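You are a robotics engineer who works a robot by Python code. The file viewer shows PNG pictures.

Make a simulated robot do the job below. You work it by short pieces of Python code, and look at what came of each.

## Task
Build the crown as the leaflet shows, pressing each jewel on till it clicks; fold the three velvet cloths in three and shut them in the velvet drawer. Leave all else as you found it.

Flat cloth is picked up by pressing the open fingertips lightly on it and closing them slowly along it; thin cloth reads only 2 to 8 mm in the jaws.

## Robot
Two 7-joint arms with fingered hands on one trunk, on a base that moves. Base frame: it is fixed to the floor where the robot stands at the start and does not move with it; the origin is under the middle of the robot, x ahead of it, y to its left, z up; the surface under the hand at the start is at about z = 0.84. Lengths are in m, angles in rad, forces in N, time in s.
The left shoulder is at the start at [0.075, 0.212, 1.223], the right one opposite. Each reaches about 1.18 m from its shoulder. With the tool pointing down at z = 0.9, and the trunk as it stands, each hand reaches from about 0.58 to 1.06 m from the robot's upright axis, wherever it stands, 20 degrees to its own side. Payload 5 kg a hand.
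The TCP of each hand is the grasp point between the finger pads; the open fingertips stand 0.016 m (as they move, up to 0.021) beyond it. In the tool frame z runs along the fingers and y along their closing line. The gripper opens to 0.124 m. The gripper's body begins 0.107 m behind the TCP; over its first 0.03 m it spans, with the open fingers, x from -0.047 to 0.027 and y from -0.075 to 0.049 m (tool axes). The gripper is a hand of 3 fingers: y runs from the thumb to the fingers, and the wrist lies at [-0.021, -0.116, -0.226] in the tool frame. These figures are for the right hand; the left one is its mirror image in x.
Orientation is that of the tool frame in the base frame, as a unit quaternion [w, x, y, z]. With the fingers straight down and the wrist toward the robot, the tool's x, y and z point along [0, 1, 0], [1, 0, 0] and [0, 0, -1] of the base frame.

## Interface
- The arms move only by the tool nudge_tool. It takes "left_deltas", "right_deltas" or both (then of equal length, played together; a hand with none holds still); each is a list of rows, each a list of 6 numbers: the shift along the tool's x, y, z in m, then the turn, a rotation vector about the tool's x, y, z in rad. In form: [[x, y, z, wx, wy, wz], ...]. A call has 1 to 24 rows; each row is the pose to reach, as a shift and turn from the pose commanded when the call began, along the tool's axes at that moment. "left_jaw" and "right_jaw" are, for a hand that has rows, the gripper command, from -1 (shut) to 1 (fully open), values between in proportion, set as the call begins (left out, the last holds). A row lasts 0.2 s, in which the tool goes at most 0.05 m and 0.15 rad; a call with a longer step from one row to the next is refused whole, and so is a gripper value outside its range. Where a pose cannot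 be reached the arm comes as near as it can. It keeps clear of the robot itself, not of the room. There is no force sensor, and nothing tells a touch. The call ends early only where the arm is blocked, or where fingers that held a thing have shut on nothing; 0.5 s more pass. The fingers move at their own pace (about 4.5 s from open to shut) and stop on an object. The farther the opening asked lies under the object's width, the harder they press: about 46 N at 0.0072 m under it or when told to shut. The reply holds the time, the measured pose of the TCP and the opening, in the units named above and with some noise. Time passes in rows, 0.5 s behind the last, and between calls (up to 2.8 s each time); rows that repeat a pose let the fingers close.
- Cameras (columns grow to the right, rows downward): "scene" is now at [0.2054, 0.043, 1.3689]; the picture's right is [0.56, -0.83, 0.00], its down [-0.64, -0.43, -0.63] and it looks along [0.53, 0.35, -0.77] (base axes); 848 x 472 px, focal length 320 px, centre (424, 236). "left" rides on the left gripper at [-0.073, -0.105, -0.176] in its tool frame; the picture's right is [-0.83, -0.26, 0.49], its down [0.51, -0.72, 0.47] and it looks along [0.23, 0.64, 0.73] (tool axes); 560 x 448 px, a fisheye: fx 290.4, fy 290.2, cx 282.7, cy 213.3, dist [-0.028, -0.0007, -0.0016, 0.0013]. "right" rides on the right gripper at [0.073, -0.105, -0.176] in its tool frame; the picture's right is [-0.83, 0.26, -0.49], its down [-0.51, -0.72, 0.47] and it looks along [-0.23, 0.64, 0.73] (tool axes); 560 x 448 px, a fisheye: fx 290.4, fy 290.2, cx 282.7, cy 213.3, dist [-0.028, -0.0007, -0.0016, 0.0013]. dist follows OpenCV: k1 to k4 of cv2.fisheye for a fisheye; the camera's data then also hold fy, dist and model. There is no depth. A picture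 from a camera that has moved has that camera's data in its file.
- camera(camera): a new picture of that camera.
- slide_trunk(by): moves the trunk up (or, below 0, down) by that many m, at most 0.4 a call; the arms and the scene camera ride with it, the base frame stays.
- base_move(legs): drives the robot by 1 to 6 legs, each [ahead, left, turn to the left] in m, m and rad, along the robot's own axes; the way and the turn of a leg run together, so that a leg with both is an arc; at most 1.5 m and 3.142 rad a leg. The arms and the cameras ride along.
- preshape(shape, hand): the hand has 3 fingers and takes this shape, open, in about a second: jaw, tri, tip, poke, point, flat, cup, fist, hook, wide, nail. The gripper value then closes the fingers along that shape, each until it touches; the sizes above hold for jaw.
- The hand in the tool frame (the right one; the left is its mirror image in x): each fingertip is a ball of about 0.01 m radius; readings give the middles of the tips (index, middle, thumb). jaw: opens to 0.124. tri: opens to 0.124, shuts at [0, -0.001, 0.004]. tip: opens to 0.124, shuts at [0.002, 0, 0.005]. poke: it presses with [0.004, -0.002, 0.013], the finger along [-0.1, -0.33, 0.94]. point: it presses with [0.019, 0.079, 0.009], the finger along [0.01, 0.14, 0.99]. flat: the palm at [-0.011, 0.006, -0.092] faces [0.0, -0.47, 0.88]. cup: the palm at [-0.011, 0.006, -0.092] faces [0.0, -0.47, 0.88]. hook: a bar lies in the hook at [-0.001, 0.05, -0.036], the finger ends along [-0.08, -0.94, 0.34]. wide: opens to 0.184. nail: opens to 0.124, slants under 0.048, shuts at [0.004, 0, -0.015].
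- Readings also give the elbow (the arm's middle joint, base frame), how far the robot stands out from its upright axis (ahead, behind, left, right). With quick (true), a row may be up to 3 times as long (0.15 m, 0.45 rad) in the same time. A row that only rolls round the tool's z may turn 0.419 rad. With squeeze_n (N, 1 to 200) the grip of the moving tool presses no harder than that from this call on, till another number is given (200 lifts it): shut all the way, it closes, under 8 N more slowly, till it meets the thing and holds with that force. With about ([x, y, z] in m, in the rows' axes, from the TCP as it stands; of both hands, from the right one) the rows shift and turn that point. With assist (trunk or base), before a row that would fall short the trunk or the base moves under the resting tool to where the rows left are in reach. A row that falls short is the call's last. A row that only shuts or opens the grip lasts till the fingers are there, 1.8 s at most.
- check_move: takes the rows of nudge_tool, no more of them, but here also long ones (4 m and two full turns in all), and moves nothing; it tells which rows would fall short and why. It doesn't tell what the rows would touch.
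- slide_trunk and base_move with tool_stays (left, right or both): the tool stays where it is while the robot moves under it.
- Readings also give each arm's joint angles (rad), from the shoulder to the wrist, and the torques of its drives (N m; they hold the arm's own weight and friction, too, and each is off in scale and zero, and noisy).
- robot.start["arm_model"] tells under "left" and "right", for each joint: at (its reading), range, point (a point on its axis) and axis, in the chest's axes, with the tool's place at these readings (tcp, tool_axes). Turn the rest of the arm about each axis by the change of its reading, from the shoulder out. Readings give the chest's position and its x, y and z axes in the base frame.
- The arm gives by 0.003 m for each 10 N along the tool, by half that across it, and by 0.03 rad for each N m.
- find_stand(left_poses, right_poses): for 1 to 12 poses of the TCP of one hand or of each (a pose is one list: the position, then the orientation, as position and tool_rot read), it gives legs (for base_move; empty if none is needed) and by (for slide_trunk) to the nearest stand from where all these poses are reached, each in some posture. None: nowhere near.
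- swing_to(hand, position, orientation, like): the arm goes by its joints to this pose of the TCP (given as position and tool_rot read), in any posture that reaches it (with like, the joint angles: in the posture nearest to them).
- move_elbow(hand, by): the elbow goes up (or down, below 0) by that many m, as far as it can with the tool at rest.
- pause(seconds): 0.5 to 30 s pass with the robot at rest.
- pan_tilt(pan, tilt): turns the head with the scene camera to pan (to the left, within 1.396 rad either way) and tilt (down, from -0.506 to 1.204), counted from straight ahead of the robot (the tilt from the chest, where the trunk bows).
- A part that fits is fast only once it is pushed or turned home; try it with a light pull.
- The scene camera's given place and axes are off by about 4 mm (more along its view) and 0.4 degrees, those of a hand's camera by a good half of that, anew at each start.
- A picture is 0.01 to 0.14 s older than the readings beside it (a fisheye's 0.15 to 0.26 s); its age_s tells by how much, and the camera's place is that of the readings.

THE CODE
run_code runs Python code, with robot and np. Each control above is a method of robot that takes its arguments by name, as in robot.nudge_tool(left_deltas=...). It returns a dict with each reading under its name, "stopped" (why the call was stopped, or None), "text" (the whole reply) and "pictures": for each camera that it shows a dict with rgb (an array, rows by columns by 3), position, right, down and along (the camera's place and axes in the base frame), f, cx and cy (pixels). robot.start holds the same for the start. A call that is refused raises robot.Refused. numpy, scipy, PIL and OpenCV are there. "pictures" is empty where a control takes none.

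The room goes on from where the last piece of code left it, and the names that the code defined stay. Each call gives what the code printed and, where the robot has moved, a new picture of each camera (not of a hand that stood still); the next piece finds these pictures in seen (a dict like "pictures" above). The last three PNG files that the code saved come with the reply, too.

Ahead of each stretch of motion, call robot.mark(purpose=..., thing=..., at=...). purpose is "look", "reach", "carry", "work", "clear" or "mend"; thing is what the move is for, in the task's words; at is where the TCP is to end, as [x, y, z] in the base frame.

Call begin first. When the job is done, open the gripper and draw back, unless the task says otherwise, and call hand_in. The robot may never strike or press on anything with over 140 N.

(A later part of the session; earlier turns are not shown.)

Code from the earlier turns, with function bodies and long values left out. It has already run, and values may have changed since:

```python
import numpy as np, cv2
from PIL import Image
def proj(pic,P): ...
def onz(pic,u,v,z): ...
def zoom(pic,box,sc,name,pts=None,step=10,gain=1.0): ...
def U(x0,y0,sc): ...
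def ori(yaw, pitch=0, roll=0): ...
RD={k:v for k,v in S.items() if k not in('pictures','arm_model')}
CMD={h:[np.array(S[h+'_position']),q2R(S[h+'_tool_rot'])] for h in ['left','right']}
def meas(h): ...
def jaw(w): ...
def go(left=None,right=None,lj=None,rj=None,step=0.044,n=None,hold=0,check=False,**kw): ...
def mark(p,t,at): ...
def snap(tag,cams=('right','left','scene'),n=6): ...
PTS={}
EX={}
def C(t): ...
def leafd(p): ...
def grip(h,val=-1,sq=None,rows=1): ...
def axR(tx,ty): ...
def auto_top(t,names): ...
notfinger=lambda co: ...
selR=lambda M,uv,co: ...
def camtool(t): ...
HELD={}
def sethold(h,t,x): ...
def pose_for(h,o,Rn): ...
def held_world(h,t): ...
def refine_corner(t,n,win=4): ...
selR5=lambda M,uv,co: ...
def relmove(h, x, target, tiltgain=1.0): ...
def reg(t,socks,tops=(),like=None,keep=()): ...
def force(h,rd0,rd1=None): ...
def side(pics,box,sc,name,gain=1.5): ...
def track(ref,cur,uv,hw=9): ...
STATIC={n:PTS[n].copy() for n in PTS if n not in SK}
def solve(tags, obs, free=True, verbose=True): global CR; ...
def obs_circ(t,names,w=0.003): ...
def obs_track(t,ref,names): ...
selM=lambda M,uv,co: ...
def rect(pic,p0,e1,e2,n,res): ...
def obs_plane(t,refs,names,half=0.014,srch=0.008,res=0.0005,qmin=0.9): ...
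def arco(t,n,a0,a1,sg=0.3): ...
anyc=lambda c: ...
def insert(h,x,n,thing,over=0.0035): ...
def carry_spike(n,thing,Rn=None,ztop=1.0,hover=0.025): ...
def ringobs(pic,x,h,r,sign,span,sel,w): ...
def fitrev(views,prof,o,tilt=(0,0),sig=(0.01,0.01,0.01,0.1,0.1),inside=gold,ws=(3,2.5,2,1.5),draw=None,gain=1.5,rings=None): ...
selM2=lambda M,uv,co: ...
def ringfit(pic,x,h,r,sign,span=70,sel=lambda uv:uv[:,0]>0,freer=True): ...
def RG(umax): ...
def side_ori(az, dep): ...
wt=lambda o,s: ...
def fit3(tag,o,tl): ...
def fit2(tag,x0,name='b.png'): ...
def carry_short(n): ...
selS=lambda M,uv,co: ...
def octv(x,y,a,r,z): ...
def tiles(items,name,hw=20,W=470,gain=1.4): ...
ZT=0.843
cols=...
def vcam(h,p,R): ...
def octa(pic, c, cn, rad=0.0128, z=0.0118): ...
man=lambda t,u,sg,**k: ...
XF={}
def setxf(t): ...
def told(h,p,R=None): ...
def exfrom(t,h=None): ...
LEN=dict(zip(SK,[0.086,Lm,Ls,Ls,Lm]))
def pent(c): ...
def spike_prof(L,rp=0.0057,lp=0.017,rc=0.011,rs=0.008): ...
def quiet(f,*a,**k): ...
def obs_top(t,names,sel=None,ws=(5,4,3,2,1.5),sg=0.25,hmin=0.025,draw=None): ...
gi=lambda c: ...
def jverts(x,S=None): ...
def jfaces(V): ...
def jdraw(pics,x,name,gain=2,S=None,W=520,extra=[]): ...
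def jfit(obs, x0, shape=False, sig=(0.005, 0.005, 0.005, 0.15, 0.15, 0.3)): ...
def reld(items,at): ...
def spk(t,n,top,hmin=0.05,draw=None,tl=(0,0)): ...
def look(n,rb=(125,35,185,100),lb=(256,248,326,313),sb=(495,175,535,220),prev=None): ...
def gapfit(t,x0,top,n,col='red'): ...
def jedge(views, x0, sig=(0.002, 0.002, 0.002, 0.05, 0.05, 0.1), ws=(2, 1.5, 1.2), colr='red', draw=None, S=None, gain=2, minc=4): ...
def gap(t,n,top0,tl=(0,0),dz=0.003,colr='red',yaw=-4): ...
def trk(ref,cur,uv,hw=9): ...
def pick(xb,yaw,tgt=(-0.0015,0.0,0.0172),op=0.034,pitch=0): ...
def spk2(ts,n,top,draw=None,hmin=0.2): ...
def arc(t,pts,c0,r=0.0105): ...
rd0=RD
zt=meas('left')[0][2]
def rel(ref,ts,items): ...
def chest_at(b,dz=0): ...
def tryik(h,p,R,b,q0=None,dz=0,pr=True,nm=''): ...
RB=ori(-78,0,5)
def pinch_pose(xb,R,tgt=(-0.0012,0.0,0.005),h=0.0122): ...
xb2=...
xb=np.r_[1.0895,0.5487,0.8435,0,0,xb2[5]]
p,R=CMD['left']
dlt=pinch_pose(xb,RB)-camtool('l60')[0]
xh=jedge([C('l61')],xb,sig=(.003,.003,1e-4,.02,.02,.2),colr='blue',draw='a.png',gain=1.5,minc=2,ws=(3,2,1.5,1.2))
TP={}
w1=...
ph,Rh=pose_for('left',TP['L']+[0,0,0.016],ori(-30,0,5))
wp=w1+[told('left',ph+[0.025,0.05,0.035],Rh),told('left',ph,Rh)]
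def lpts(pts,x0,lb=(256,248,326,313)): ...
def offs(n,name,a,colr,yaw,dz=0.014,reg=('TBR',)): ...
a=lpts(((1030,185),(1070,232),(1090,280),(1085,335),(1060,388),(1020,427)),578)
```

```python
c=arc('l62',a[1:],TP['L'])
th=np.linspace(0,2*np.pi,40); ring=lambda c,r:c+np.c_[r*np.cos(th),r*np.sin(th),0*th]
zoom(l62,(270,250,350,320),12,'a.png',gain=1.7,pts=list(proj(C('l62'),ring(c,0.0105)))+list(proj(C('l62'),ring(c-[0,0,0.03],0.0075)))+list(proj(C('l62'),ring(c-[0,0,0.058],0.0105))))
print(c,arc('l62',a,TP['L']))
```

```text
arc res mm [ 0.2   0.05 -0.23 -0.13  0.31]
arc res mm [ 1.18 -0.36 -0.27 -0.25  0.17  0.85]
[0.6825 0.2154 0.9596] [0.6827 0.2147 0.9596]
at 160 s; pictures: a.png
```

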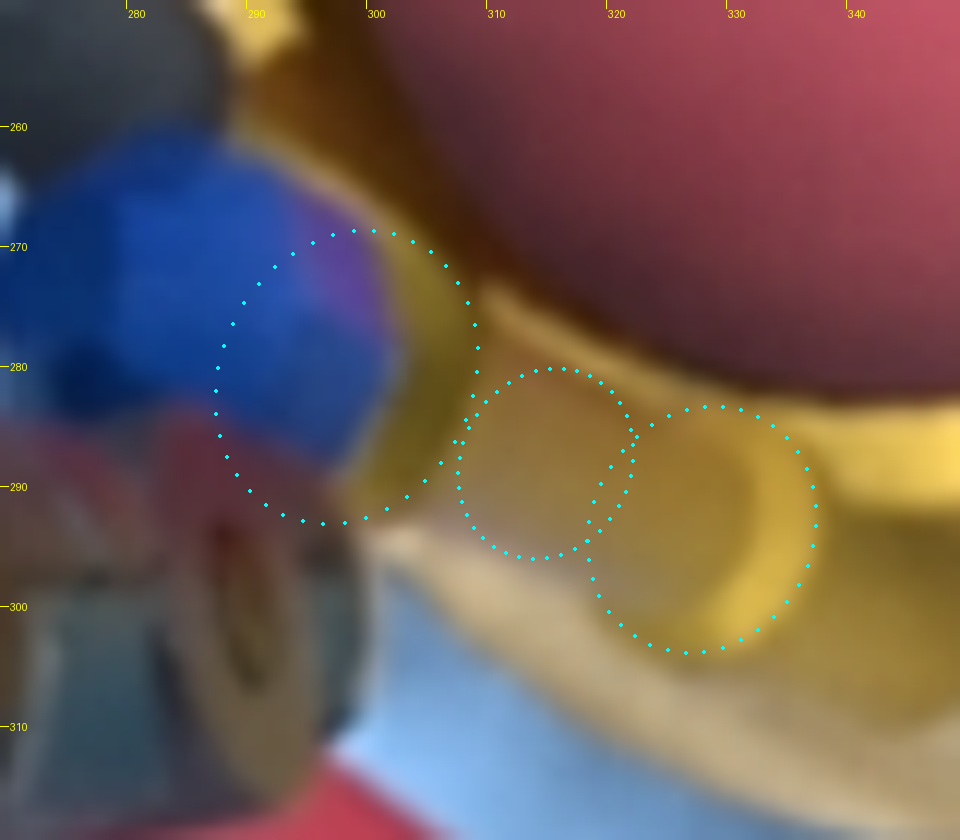

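```python
d=np.array([-0.0022,0.0014,0.014])
mark('work','blue jewel',TP['L']+[0,0,0.018])
def seat(d):
    global rd0
    p,R=CMD['left']; rd0=RD
    go(left=[p-[d[0],d[1],0.003],p-[d[0],d[1],d[2]-0.006],p-[d[0],d[1],d[2]+0.003]],step=0.005,lj=-1,squeeze_n=35)
    force('left',rd0)
seat(d)
look(63,rb=(158,65,205,115),sb=(635,270,705,350))
```

```text
t 161.2
left pos [0.6841 0.2052 0.983 ] err mm [-0.1741 -0.9258  4.7702] rot err deg [-0.3  -0.19  0.11] open 0.0129
push force on the world ~ [-0.3 -0.3 -9.6] dtau [-5.42  2.57 -4.36 -0.69  1.   -0.26  0.02]
at 161 s; pictures: scene, left, a.png
```

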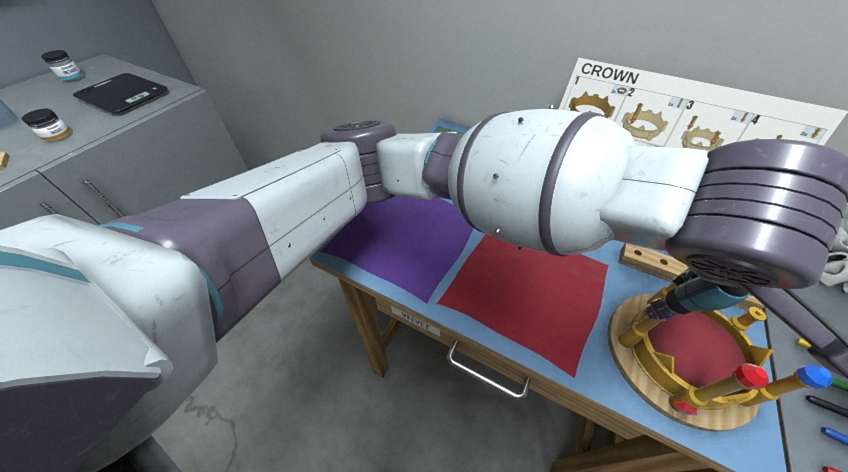

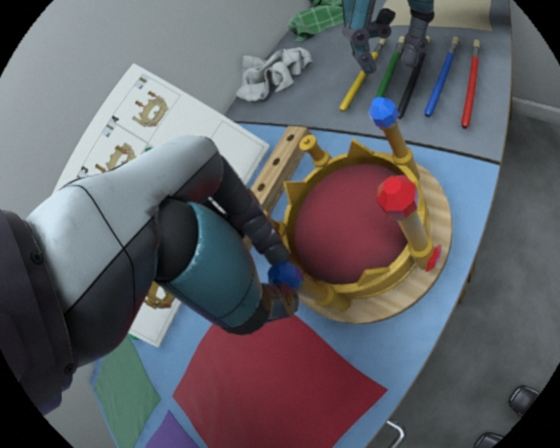

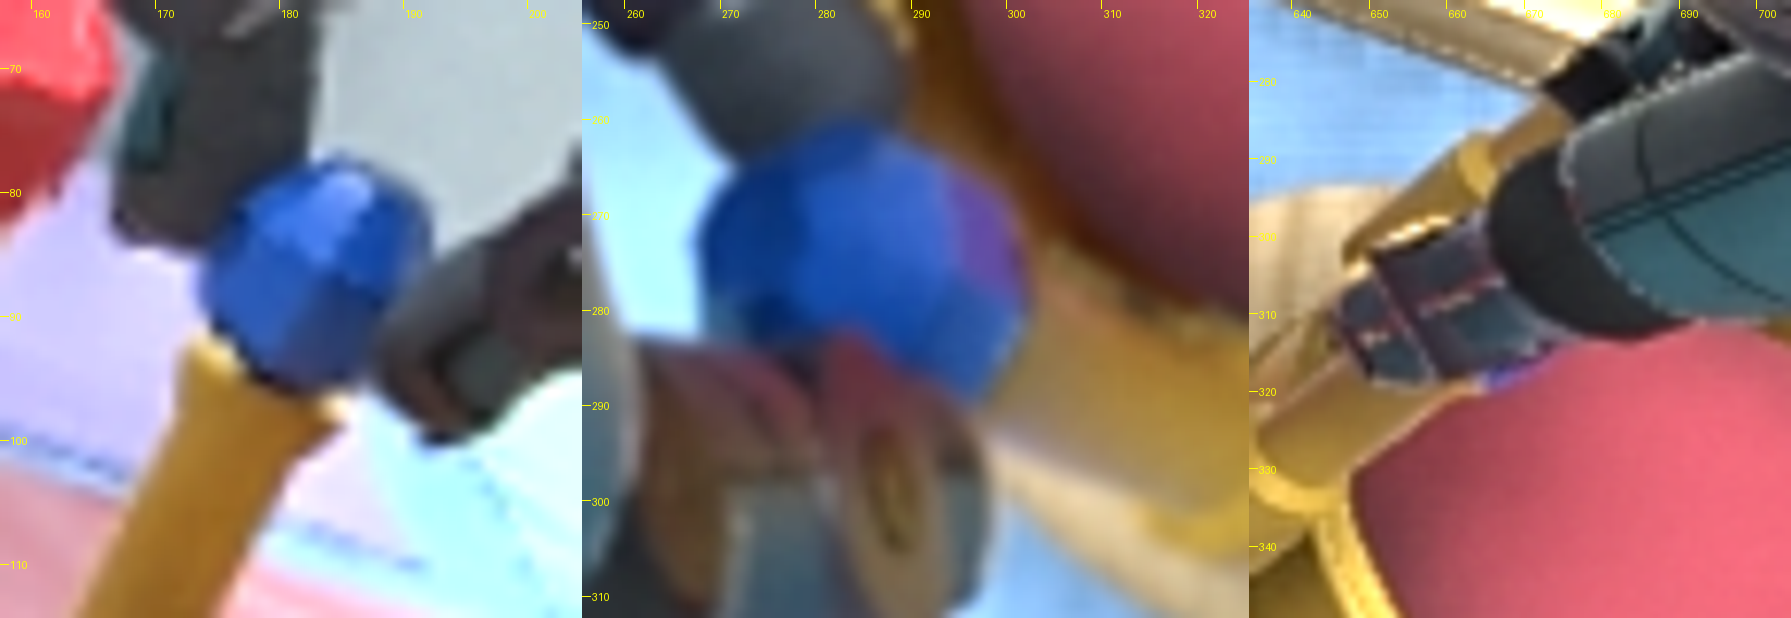

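```python
def press(dz=0.02):
    global zt
    p,R=CMD['left']; zt=meas('left')[0][2]
    go(left=[p+[0,0,-dz]],step=0.005,lj=-1,squeeze_n=50)
    force('left',rd0)
press(0.020)
look(64,rb=(158,65,205,115),sb=(635,270,705,350))
rel('r63',['r64'],(('jewel',(183,86),7),('neck',(175,103),7),('collar',(161,129),8)))
```

```text
t 163.0
left pos [0.6838 0.2057 0.9584] err mm [-0.4741 -0.4258  0.1702] rot err deg [-0.16  0.02  0.12] open 0.0072
push force on the world ~ [0.3 0.9 1.6] dtau [ 0.82  1.86  0.94  0.2  -0.11  0.09  0.03]
jewel [('r64', [6.78, -0.79], 0.5099999904632568)]
neck [('r64', [8.93, -7.17], 0.6200000047683716)]
collar [('r64', [-2.92, 5.09], 0.6800000071525574)]
at 164 s; pictures: scene, left, a.png
```

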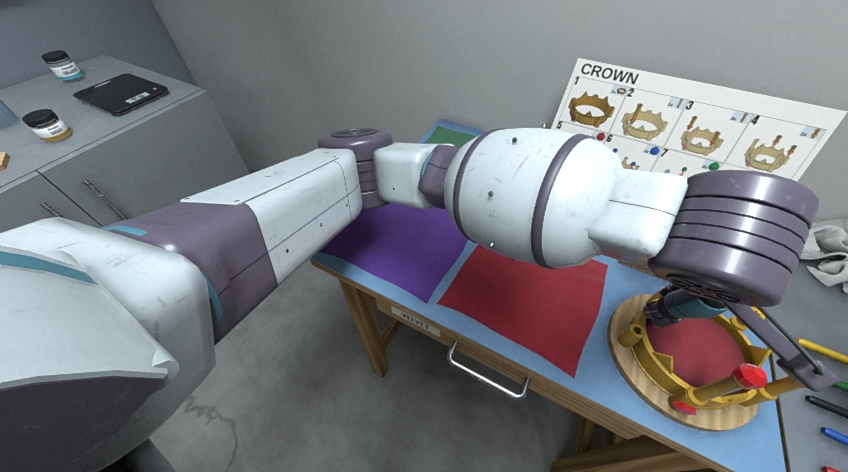

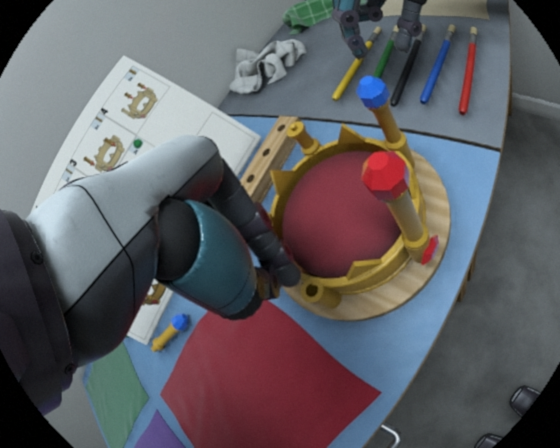

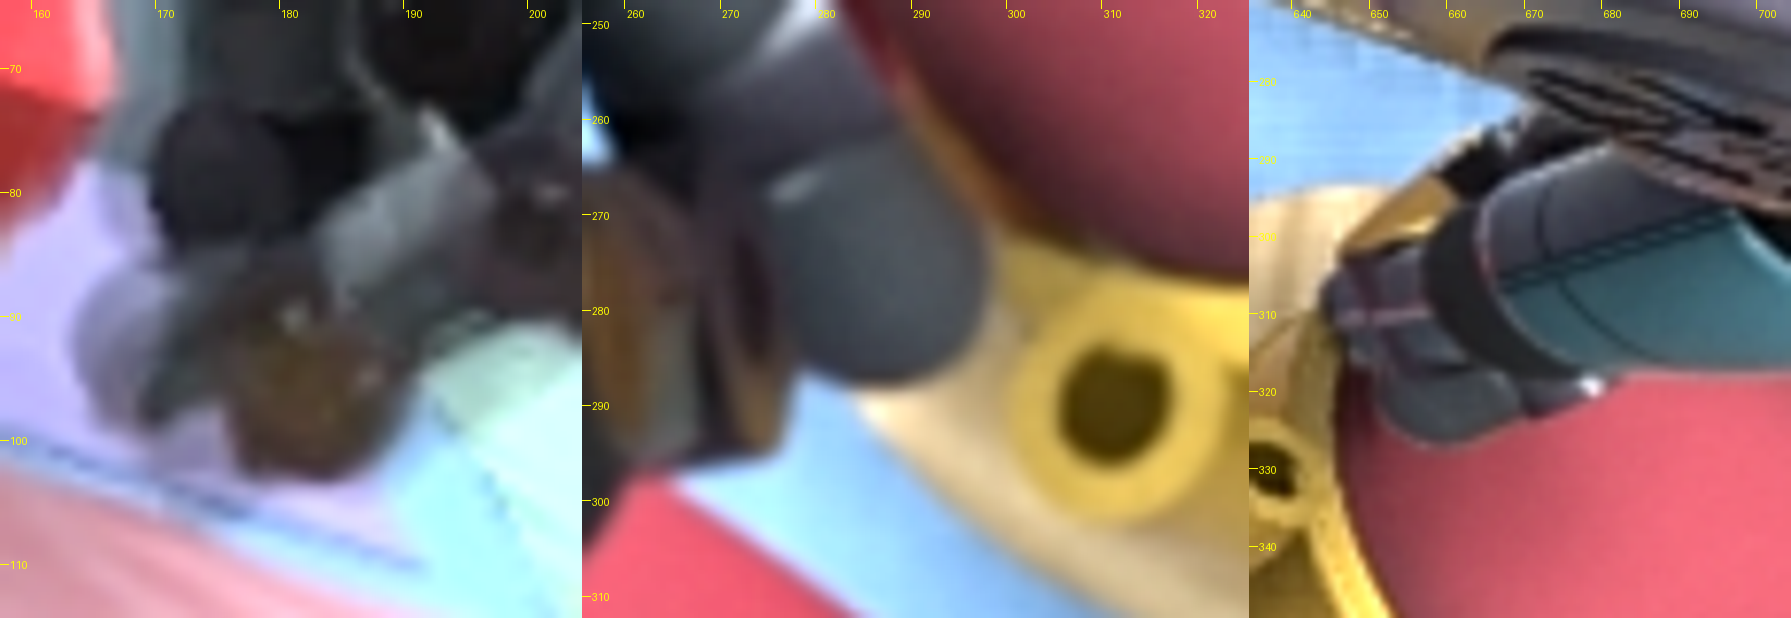

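```python
print(RD['left_fingertips'],RD['text'][:300])
zoom(l64,(120,280,230,380),9,'a.png',gain=1.4)
zoom(r64,(70,40,330,280),4.5,'b.png',gain=1.8,step=20)
```

```text
[[-0.0084, -0.0119, -0.0055], [0.0133, -0.003, -0.0715], [0.0068, 0.005, -0.0061]] t: 163.0
left_position: [0.6838, 0.2057, 0.9584]
left_tool_rot: [-0.027, 0.873, 0.486, 0.039]
left_opening: 0.0072
left_shape: tip
left_fingertips: [[-0.0084, -0.0119, -0.0055], [0.0133, -0.003, -0.0715], [0.0068, 0.005, -0.0061]]
left_joint angles: [1.646, 0.353, -1.264, 2.203, 0.7, -1.705, 1.007]
at 164 s; pictures: a.png, b.png
```

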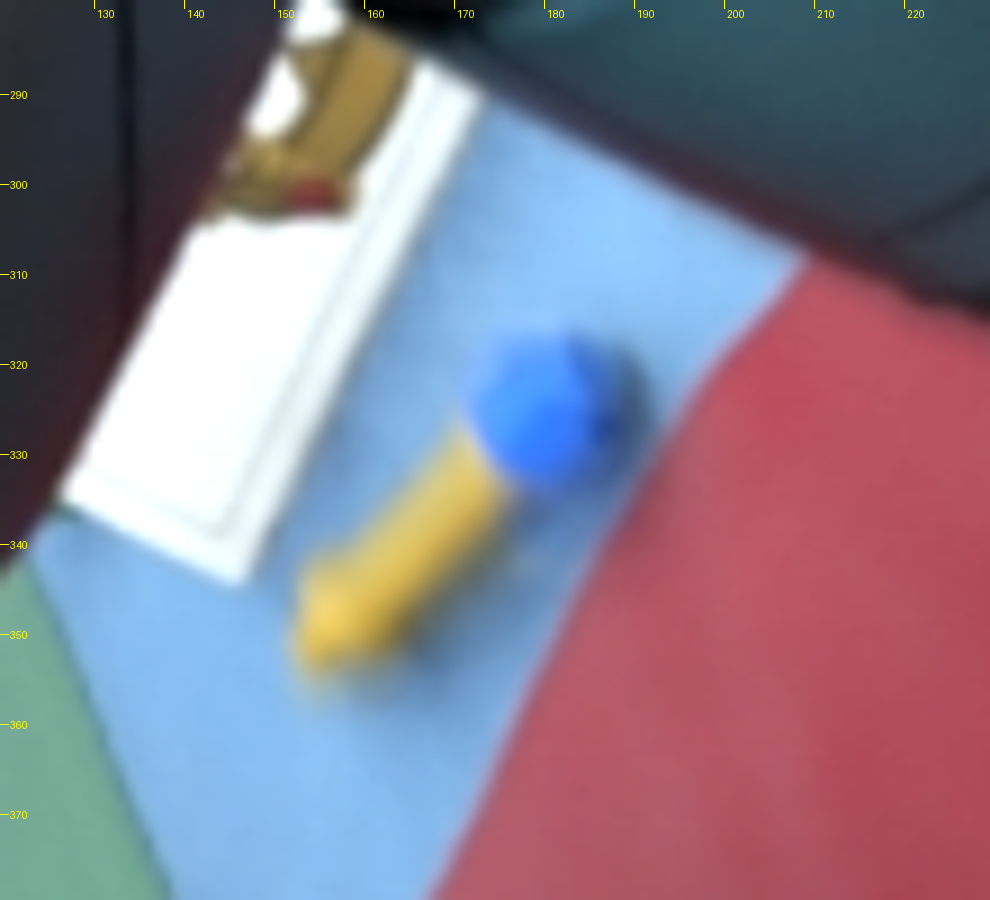

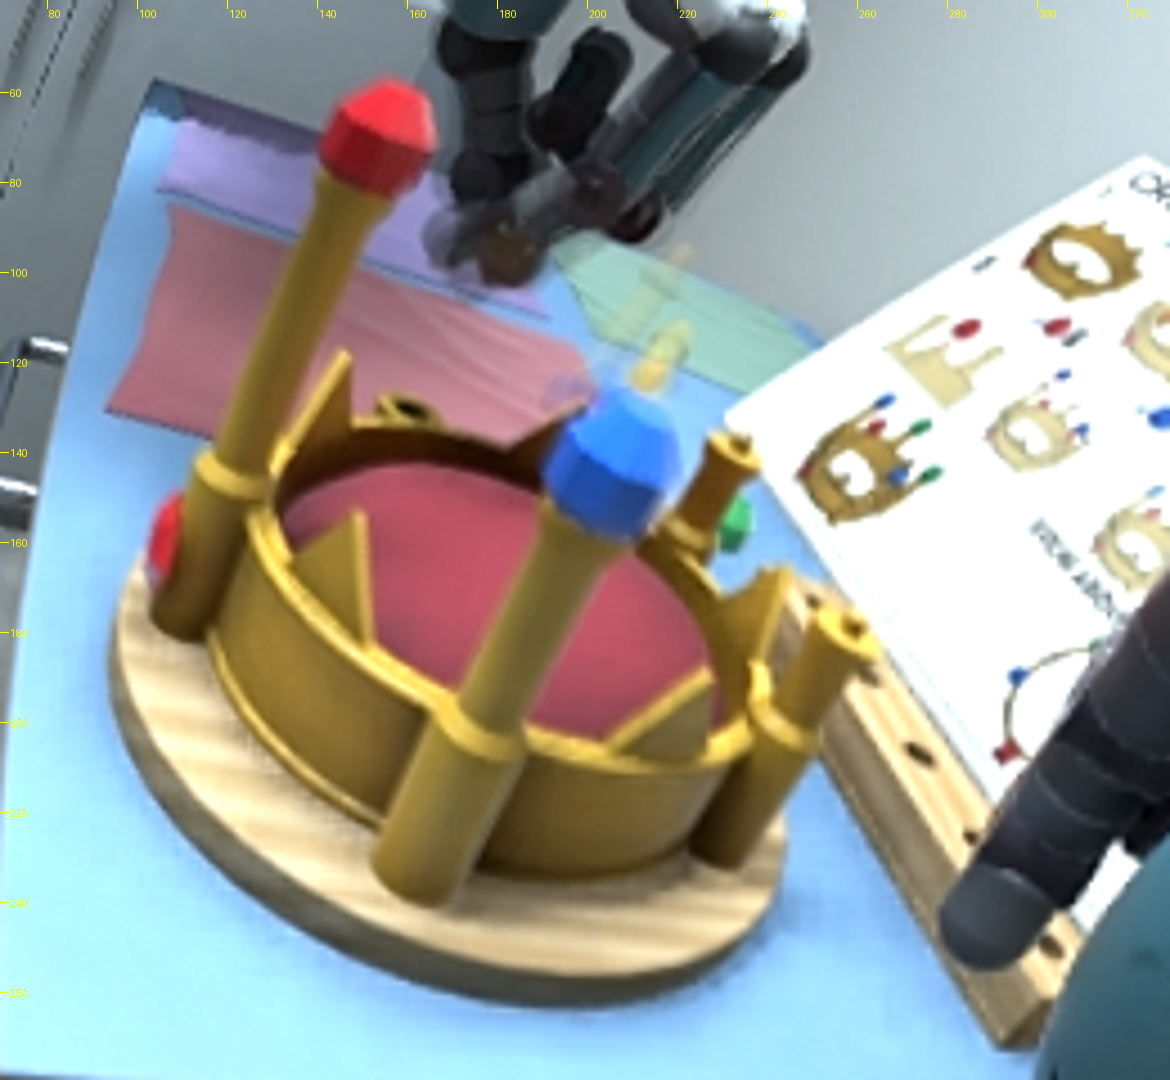

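```python
setxf('l62'); snap(65); exfrom('l65'); EX['r65']=EX['r58'].copy(); EX['s65']=EX['s58'].copy()
zoom(l65,(120,280,230,380),9,'a.png',gain=1.4)
nm=['c1','c2','c3','h2','h3','h4','h5','lbl','gc1']
zoom(l65,(80,60,480,448),2.8,'b.png',gain=1.3,pts=[proj(C('l65'),STATIC[n]) for n in nm]+[proj(C('l65'),PTS[n]) for n in ['L','TBR']],step=20)
print(spike_prof(LEN['L']))
```

```text
[[-0.017   0.0047]
 [-0.0155  0.0057]
 [-0.      0.0057]
 [ 0.      0.011 ]
 [ 0.004   0.011 ]
 [ 0.009   0.008 ]
 [ 0.0535  0.008 ]
 [ 0.0595  0.0105]
 [ 0.0615  0.0105]
 [ 0.0615  0.003 ]
 [ 0.0675  0.003 ]]
at 164 s; pictures: a.png, b.png
```

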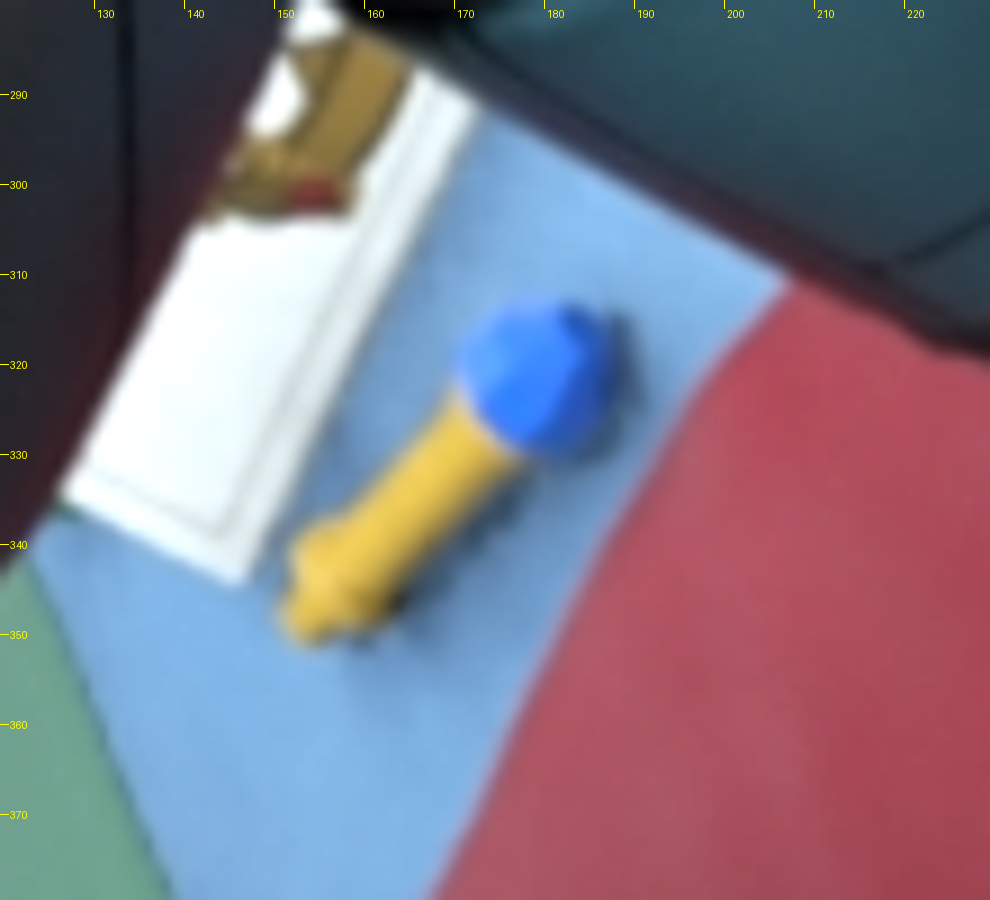

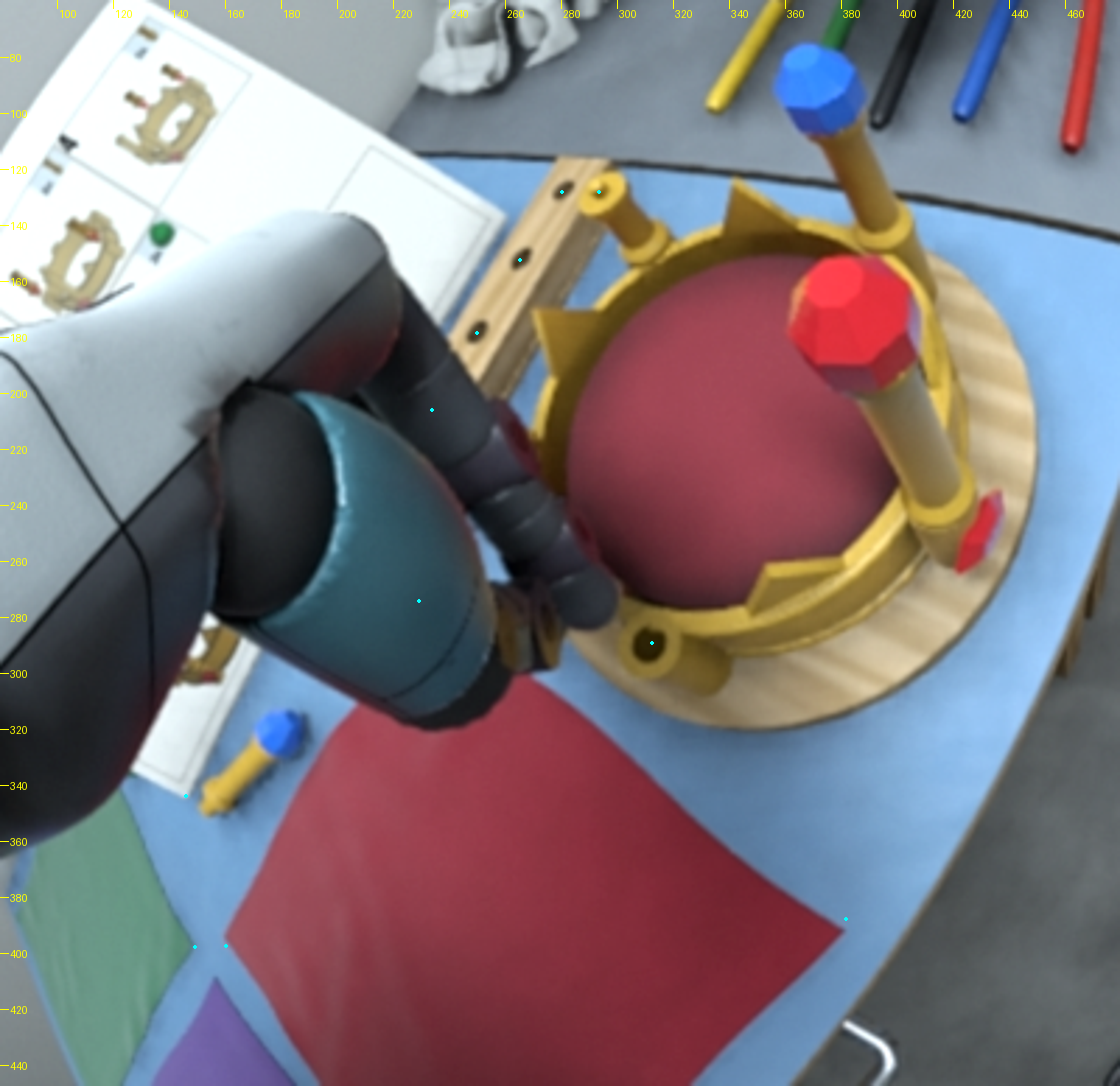

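```python
u=U(80,60,2.8)
ob=man('l65',u,0.5,h3=(477,331),h4=(520,258),h5=(564,189),L=(649,645),TBR=(603,193))+man('l65',u,1.0,c2=(846,931),c3=(223,937),lbl=(186,797),gc1=(195,945))
solve(['l65'],ob,free=False)
u=U(120,280,9); pic=C('l65')
pj=onz(pic,*u(538,378),ZT+0.012); pc=onz(pic,*u(345,577),ZT+0.011); pp=onz(pic,*u(305,620),ZT+0.0105)
print(pj,pc,pp,np.linalg.norm(pj-pc)); ax=(pj-pc); ax/=np.linalg.norm(ax); print(ax,np.degrees(np.arctan2(ax[1],ax[0])))
g=pc+ax*0.040; print('grip',g,'leaf dist',leafd(g))
yaw=np.degrees(np.arctan2(ax[1],ax[0]))+90
B=(0.1244,0.3405,0)
for roll in (10,20,30):
    q,_,_=tryik('left',g,ori(yaw,0,roll),B,nm=f'pick {roll}')
    for y2 in (-20,0,20,40): tryik('left',PTS['L']+[0,0,0.045],ori(y2,0,roll-90),B,q0=q,nm=f'   place {y2}')
```

```text
crown moved [ 0.  0. -0.] ex {'l65': [2.9, 4.9, -3.0, -1.3, 18.1, 27.1]}
res [('l65', 'h4', [0.4, -0.0]), ('l65', 'L', [0.5, 0.4]), ('l65', 'TBR', [-0.9, -0.8]), ('l65', 'c2', [-1.1, -2.5]), ('l65', 'c3', [0.4, 2.0]), ('l65', 'lbl', [-0.4, -1.5]), ('l65', 'gc1', [-0.8, -0.4])]
[0.8614 0.384  0.855 ] [0.8802 0.4502 0.854 ] [0.8847 0.4663 0.8535] 0.06890102893410363
[-0.2732 -0.9618  0.0145] -105.85867318919861
grip [0.8693 0.4118 0.8546] leaf dist 0.05252498205202816
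pick 10 left [ 1.57  0.66 -1.26  1.93  0.6  -1.4   0.86] err 0.0 0.0 elbow [0.55 0.82 1.04] wrist [0.75 0.43 1.08]
   place -20 left [ 0.94  0.64 -0.83  2.08  1.39 -0.48  0.87] err 0.0 0.0 elbow [0.39 0.82 0.87] wrist [0.65 0.47 0.96]
   place 0 left [ 0.64  0.45 -0.63  2.24  0.59 -0.6   1.39] err 0.0 0.0 elbow [0.29 0.74 0.79] wrist [0.57 0.44 0.96]
   place 20 left [ 0.37  0.14 -0.53  2.33  0.04 -0.73  1.48] err 0.0 0.0 elbow [0.17 0.6  0.75] wrist [0.5  0.39 0.96]
   place 40 left [ 0.74  0.38 -1.08  2.32 -0.75 -1.22  2.45] err 0.0 0.0 elbow [0.33 0.7  0.78] wrist [0.45 0.31 0.96]
pick 20 left [ 1.63  0.61 -1.36  1.92  0.51 -1.52  0.86] err 0.0 0.0 elbow [0.58 0.8  1.05] wrist [0.74 0.39 1.07]
   place -20 left [ 1.1   0.7  -0.97  2.13  1.15 -0.53  1.11] err 0.0 0.0 elbow [0.43 0.84 0.92] wrist [0.65 0.46 1.  ]
   place 0 left [ 0.77  0.52 -0.72  2.29  0.46 -0.77  1.53] err 0.0 0.0 elbow [0.34 0.77 0.82] wrist [0.57 0.43 1.  ]
   place 20 left [ 0.63  0.36 -0.75  2.38 -0.11 -0.99  1.81] err 0.0 0.0 elbow [0.28 0.7  0.77] wrist [0.5  0.38 1.  ]
   place 40 left [ 0.86  0.38 -1.14  2.36 -0.58 -1.43  2.32] err 0.0 0.0 elbow [0.38 0.7  0.8 ] wrist [0.45 0.31 1.  ]
pick 30 left [ 1.68  0.56 -1.46  1.91  0.42 -1.63  0.84] err 0.0 0.0 elbow [0.59 0.77 1.07] wrist [0.73 0.35 1.06]
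   place -20 left [ 1.19  0.7  -1.    2.17  1.   -0.68  1.22] err 0.0 0.0 elbow [0.46 0.84 0.94] wrist [0.64 0.45 1.04]
   place 0 left [ 0.95  0.58 -0.86  2.33  0.41 -0.95  1.64] err 0.0 0.0 elbow [0.4  0.79 0.86] wrist [0.57 0.42 1.04]
   place 20 left [ 0.89  0.46 -0.95  2.4  -0.07 -1.25  1.95] err 0.0 0.0 elbow [0.39 0.74 0.82] wrist [0.5  0.37 1.04]
   place 40 left [ 0.98  0.35 -1.16  2.38 -0.42 -1.64  2.21] err 0.0 0.0 elbow [0.43 0.68 0.82] wrist [0.46 0.3  1.04]
at 164 s; pictures: none, as the robot has not moved
```

```python
mark('mend','medium spike with blue jewel',g)
p,R=CMD['left']; setxf('l58'); RG=ori(yaw,0,30)
def tcp_for(g,R,tgt=(-0.001,0,0.005)): return np.array(g)-R@np.array(tgt)
ph=tcp_for(g+[0,0,0.035],RG)
wp=[p+[0.003,0.008,0.025],told('left',[0.76,0.33,1.0],ori(-22,0,15)),told('left',ph+[-0.01,-0.01,0.03],RG),told('left',ph,RG)]
go(left=wp,check=True)
go(left=wp,lj=jaw(0.04),squeeze_n=15)
snap(66); exfrom('l66'); EX['r66']=EX['r58'].copy(); EX['s66']=EX['s58'].copy()
nm=['c1','c2','c3','h1','h2','h3','lbl','gc1','jgreen1']
zoom(l66,(200,150,480,448),3.5,'b.png',gain=1.3,pts=[proj(C('l66'),STATIC[n]) for n in nm]+[proj(C('l66'),x) for x in (pj,pc,g)],step=20)
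```

```text
10 rows: every row is in reach
left fingertips at the last pose, as now bent (base frame): [[0.877, 0.391, 0.889], [0.864, 0.378, 0.959], [0.872, 0.404, 0.901]]
t 166.9
left pos [0.8748 0.396  0.8973] err mm [-0.2978 -0.7055  0.0542] rot err deg [0.03 0.01 0.15] open 0.0391
at 167 s; pictures: scene, left, b.png
```

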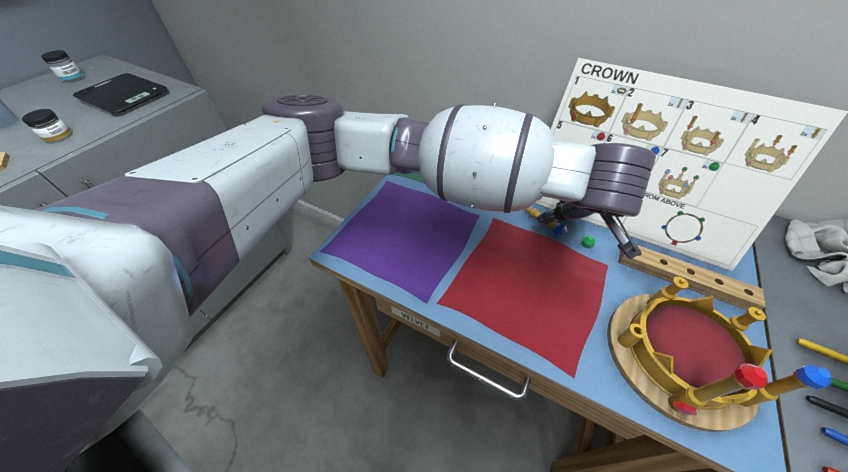

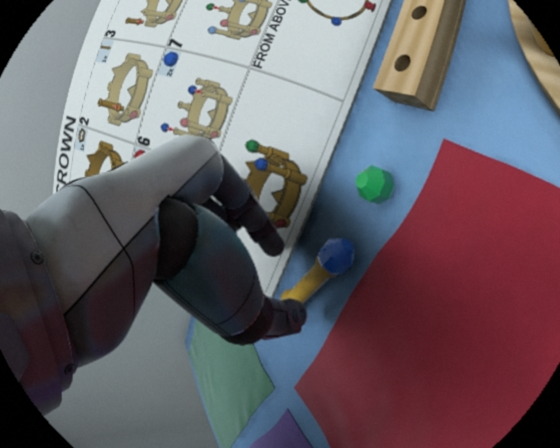

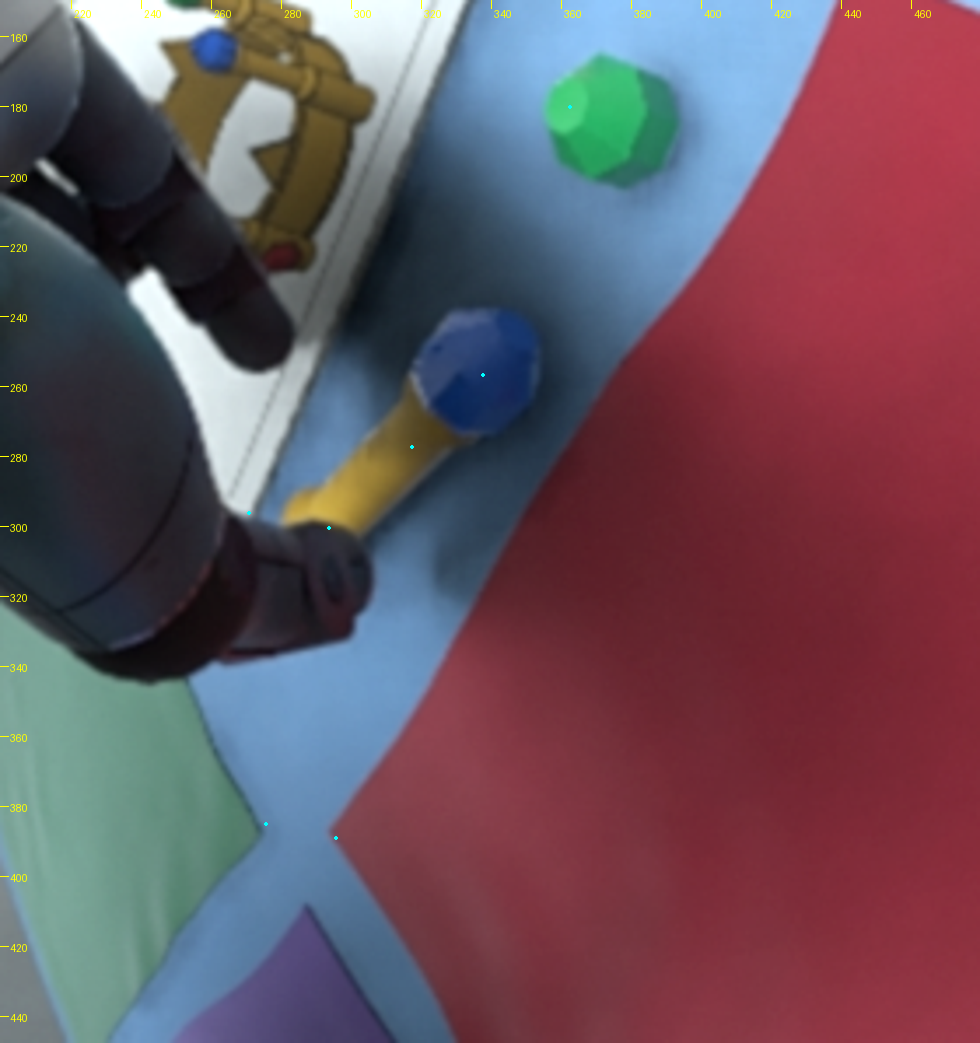

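```python
STATIC['c3']=onz(C('s58'),*U(400,180,3.6)(333,135),ZT+0.001); print(STATIC['c3'])
u=U(200,150,3.5)
ob=obs_circ('l66',['h1','h2'],w=0.004)+man('l66',u,0.5,jgreen1=(566,106))+man('l66',u,1.0,c3=(329,831),gc1=(264,831))+[('l66','c1',np.array([444.5,139.]),1.0)]
solve(['l66'],ob,free=False)
LM=LEN['L']; SJ=np.r_[spike_prof(LM)[:9],[[LM,0.0115],[LM+0.013,0.0125],[LM+0.0219,0.0056]]]
def tiltof(a): v=np.cross([0,0,1.],a); return v[:2]/np.linalg.norm(v)*np.arccos(a[2])
gb=lambda c:gi(c)|cols['blue'](c)
xs=fitrev([(C('l66'),None),(C('l65'),None)],SJ,pc-ax*0.003,tiltof(ax),sig=(.004,.004,.0005,.1,.1),inside=gb,draw='a.png',ws=(4,3,2,1.5))
ax=axR(*xs[3:])[:,2]; g=xs[:3]+ax*0.042; print(ax,np.degrees(np.arctan2(ax[1],ax[0]))+90,g)
xs1=fitrev([(C('l66'),None)],SJ,xs[:3],xs[3:],sig=(.003,.003,.0001,.01,.01),inside=gb,ws=(2,1.5)); print(xs1[:3]+axR(*xs1[3:])[:,2]*0.042)
print(camtool('l66'))
```

```text
[0.8262 0.5217 0.844 ]
crown moved [0. 0. 0.] ex {'l66': [0.4, 9.2, -5.1, 4.1, 7.2, 31.1]}
res [('l66', 'jgreen1', [0.1, -0.4]), ('l66', 'c3', [0.1, 0.8]), ('l66', 'c1', [-3.6, 2.0])]
fit o [0.8815 0.4513 0.8538] tilt deg [ 87.42 -23.06] sd mm/deg [0.41 0.43 0.38 0.49 0.3 ] n [104, 73] med 0.43
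[-0.255  -0.9669 -0.0072] -14.77496020726069 [0.8707 0.4107 0.8535]
fit o [0.8815 0.4511 0.8539] tilt deg [ 87.37 -23.08] sd mm/deg [0.21 0.3  0.12 0.41 0.25] n [108] med 0.23
[0.8707 0.4105 0.8536]
(array([0.8708, 0.41  , 0.8916]), array([[ 0.2366,  0.9621,  0.1354],
       [ 0.83  , -0.2726,  0.4866],
       [ 0.505 , -0.0027, -0.8631]]))
at 167 s; pictures: a.png
```

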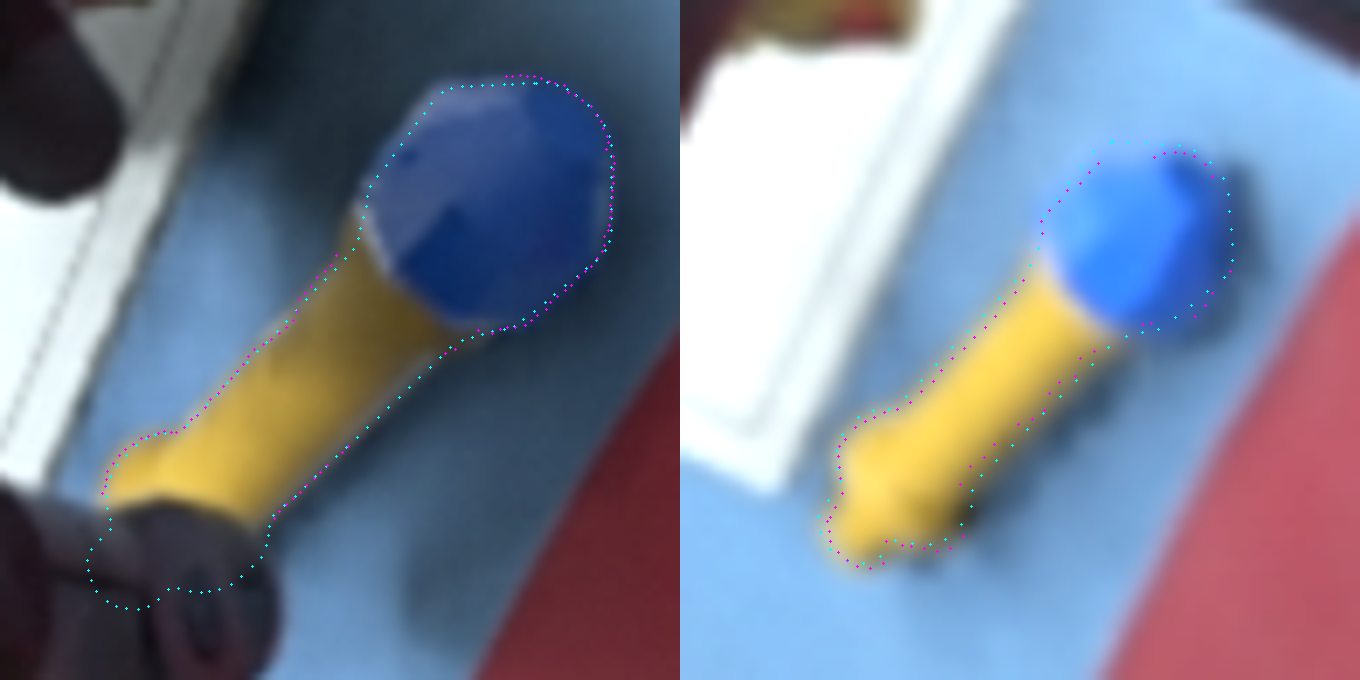

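```python
setxf('l66'); RG=ori(-15,0,30); g[2]=0.8545
pt,Rt=told('left',tcp_for(g,RG),RG)
go(left=[(pt,Rt)],lj=jaw(0.032),step=0.013)
grip('left',-1,15)
snap(67); exfrom('l67')
xs2=fitrev([(C('l67'),None)],SJ,xs1[:3],xs1[3:],sig=(.003,.003,.001,.03,.03),inside=gb,ws=(3,2,1.5),draw='a.png')
sethold('left','l67',xs2)
```

```text
t 168.2
left pos [0.8737 0.3947 0.8677] err mm [-0.8059 -0.2521  2.7021] rot err deg [-0.16 -0.43  0.3 ] open 0.0304
t 170.1
left pos [0.8756 0.3941 0.8686] err mm [ 1.0941 -0.8521  3.6021] rot err deg [-0.19 -0.76  0.28] open 0.0099
[[-0.0022, 0.0151, 0.007], [0.0132, -0.0038, -0.0654], [0.0012, -0.0131, 0.0031]]
fit o [0.8752 0.443  0.8547] tilt deg [ 80.06 -24.77] sd mm/deg [1.52 1.09 1.21 1.56 1.39] n [32] med 0.37
held (array([ 0.0258, -0.0053,  0.0243]), array([-0.8055, -0.0414, -0.5912]))
at 170 s; pictures: scene, left, a.png
```

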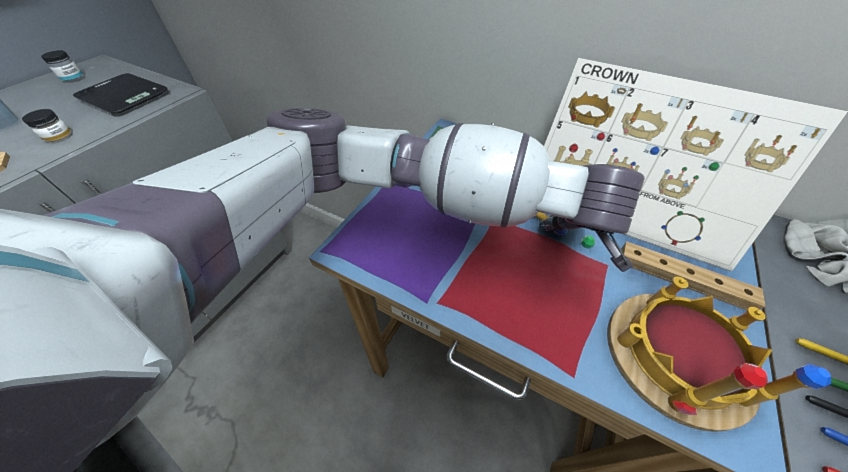

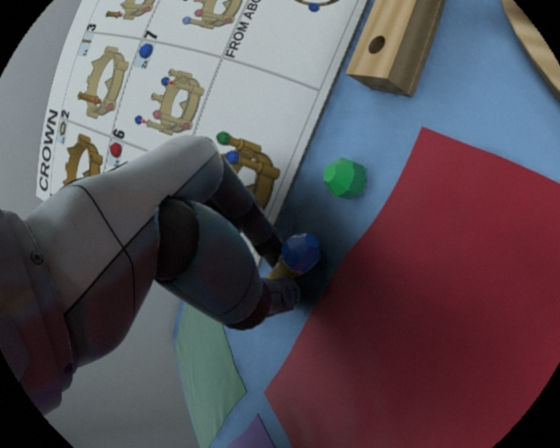

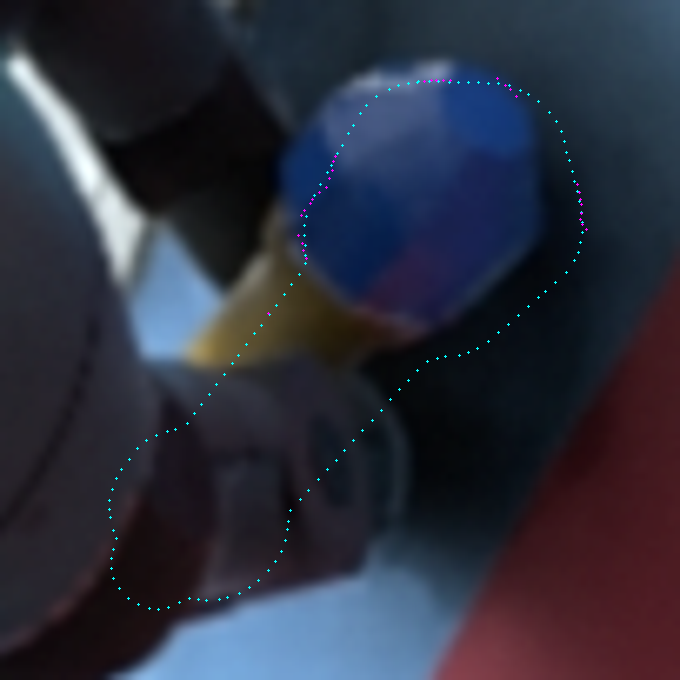

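```python
HELD['left']=(np.array([-0.001,0.001,0.006])+0.042*np.array([0.866,0,0.5]),np.array([-0.866,0,-0.5]))
p,R=CMD['left']
ph,Rh=pose_for('left',PTS['L']+[0,0,0.033],ori(-30,0,-60))
setxf('l58')
wp=[p+[-0.002,0,0.03],told('left',[0.80,0.37,0.975],ori(-21,0,0)),told('left',ph+[0.015,0.04,0.02],ori(-28,0,-48)),told('left',ph,Rh)]
go(left=wp,check=True)
qq=RD['left_joint angles']
for w in wp[1:]: qq,_,_=tryik('left',*w,B,q0=qq)
go(left=wp)
print(RD['left_elbow'],RD['left_joint angles'])
look(68,rb=(130,50,220,150),lb=(230,200,400,360),sb=(600,260,720,370),prev=66)
```

```text
15 rows: every row is in reach
left fingertips at the last pose, as now bent (base frame): [[0.695, 0.199, 0.975], [0.714, 0.268, 0.998], [0.671, 0.218, 0.974]]
 left [ 1.65  0.67 -1.13  2.1   0.86 -1.46  0.87] err 0.0 0.0 elbow [0.57 0.82 1.08] wrist [0.7  0.42 1.2 ]
 left [ 1.31  0.68 -0.88  2.14  1.28 -0.97  0.92] err 0.0 0.0 elbow [0.5  0.83 0.97] wrist [0.69 0.47 1.13]
 left [ 1.2   0.62 -0.88  2.08  1.37 -0.84  0.84] err 0.0 0.0 elbow [0.48 0.81 0.93] wrist [0.69 0.45 1.07]
t 173.6
left pos [0.6848 0.2129 0.9762] err mm [0.3444 0.1952 0.2789] rot err deg [-0.17 -0.09  0.24] open 0.008
[0.4831, 0.8139, 0.9341] [1.211, 0.639, -0.897, 2.093, 1.37, -0.815, 0.859]
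at 174 s; pictures: scene, left, a.png
```

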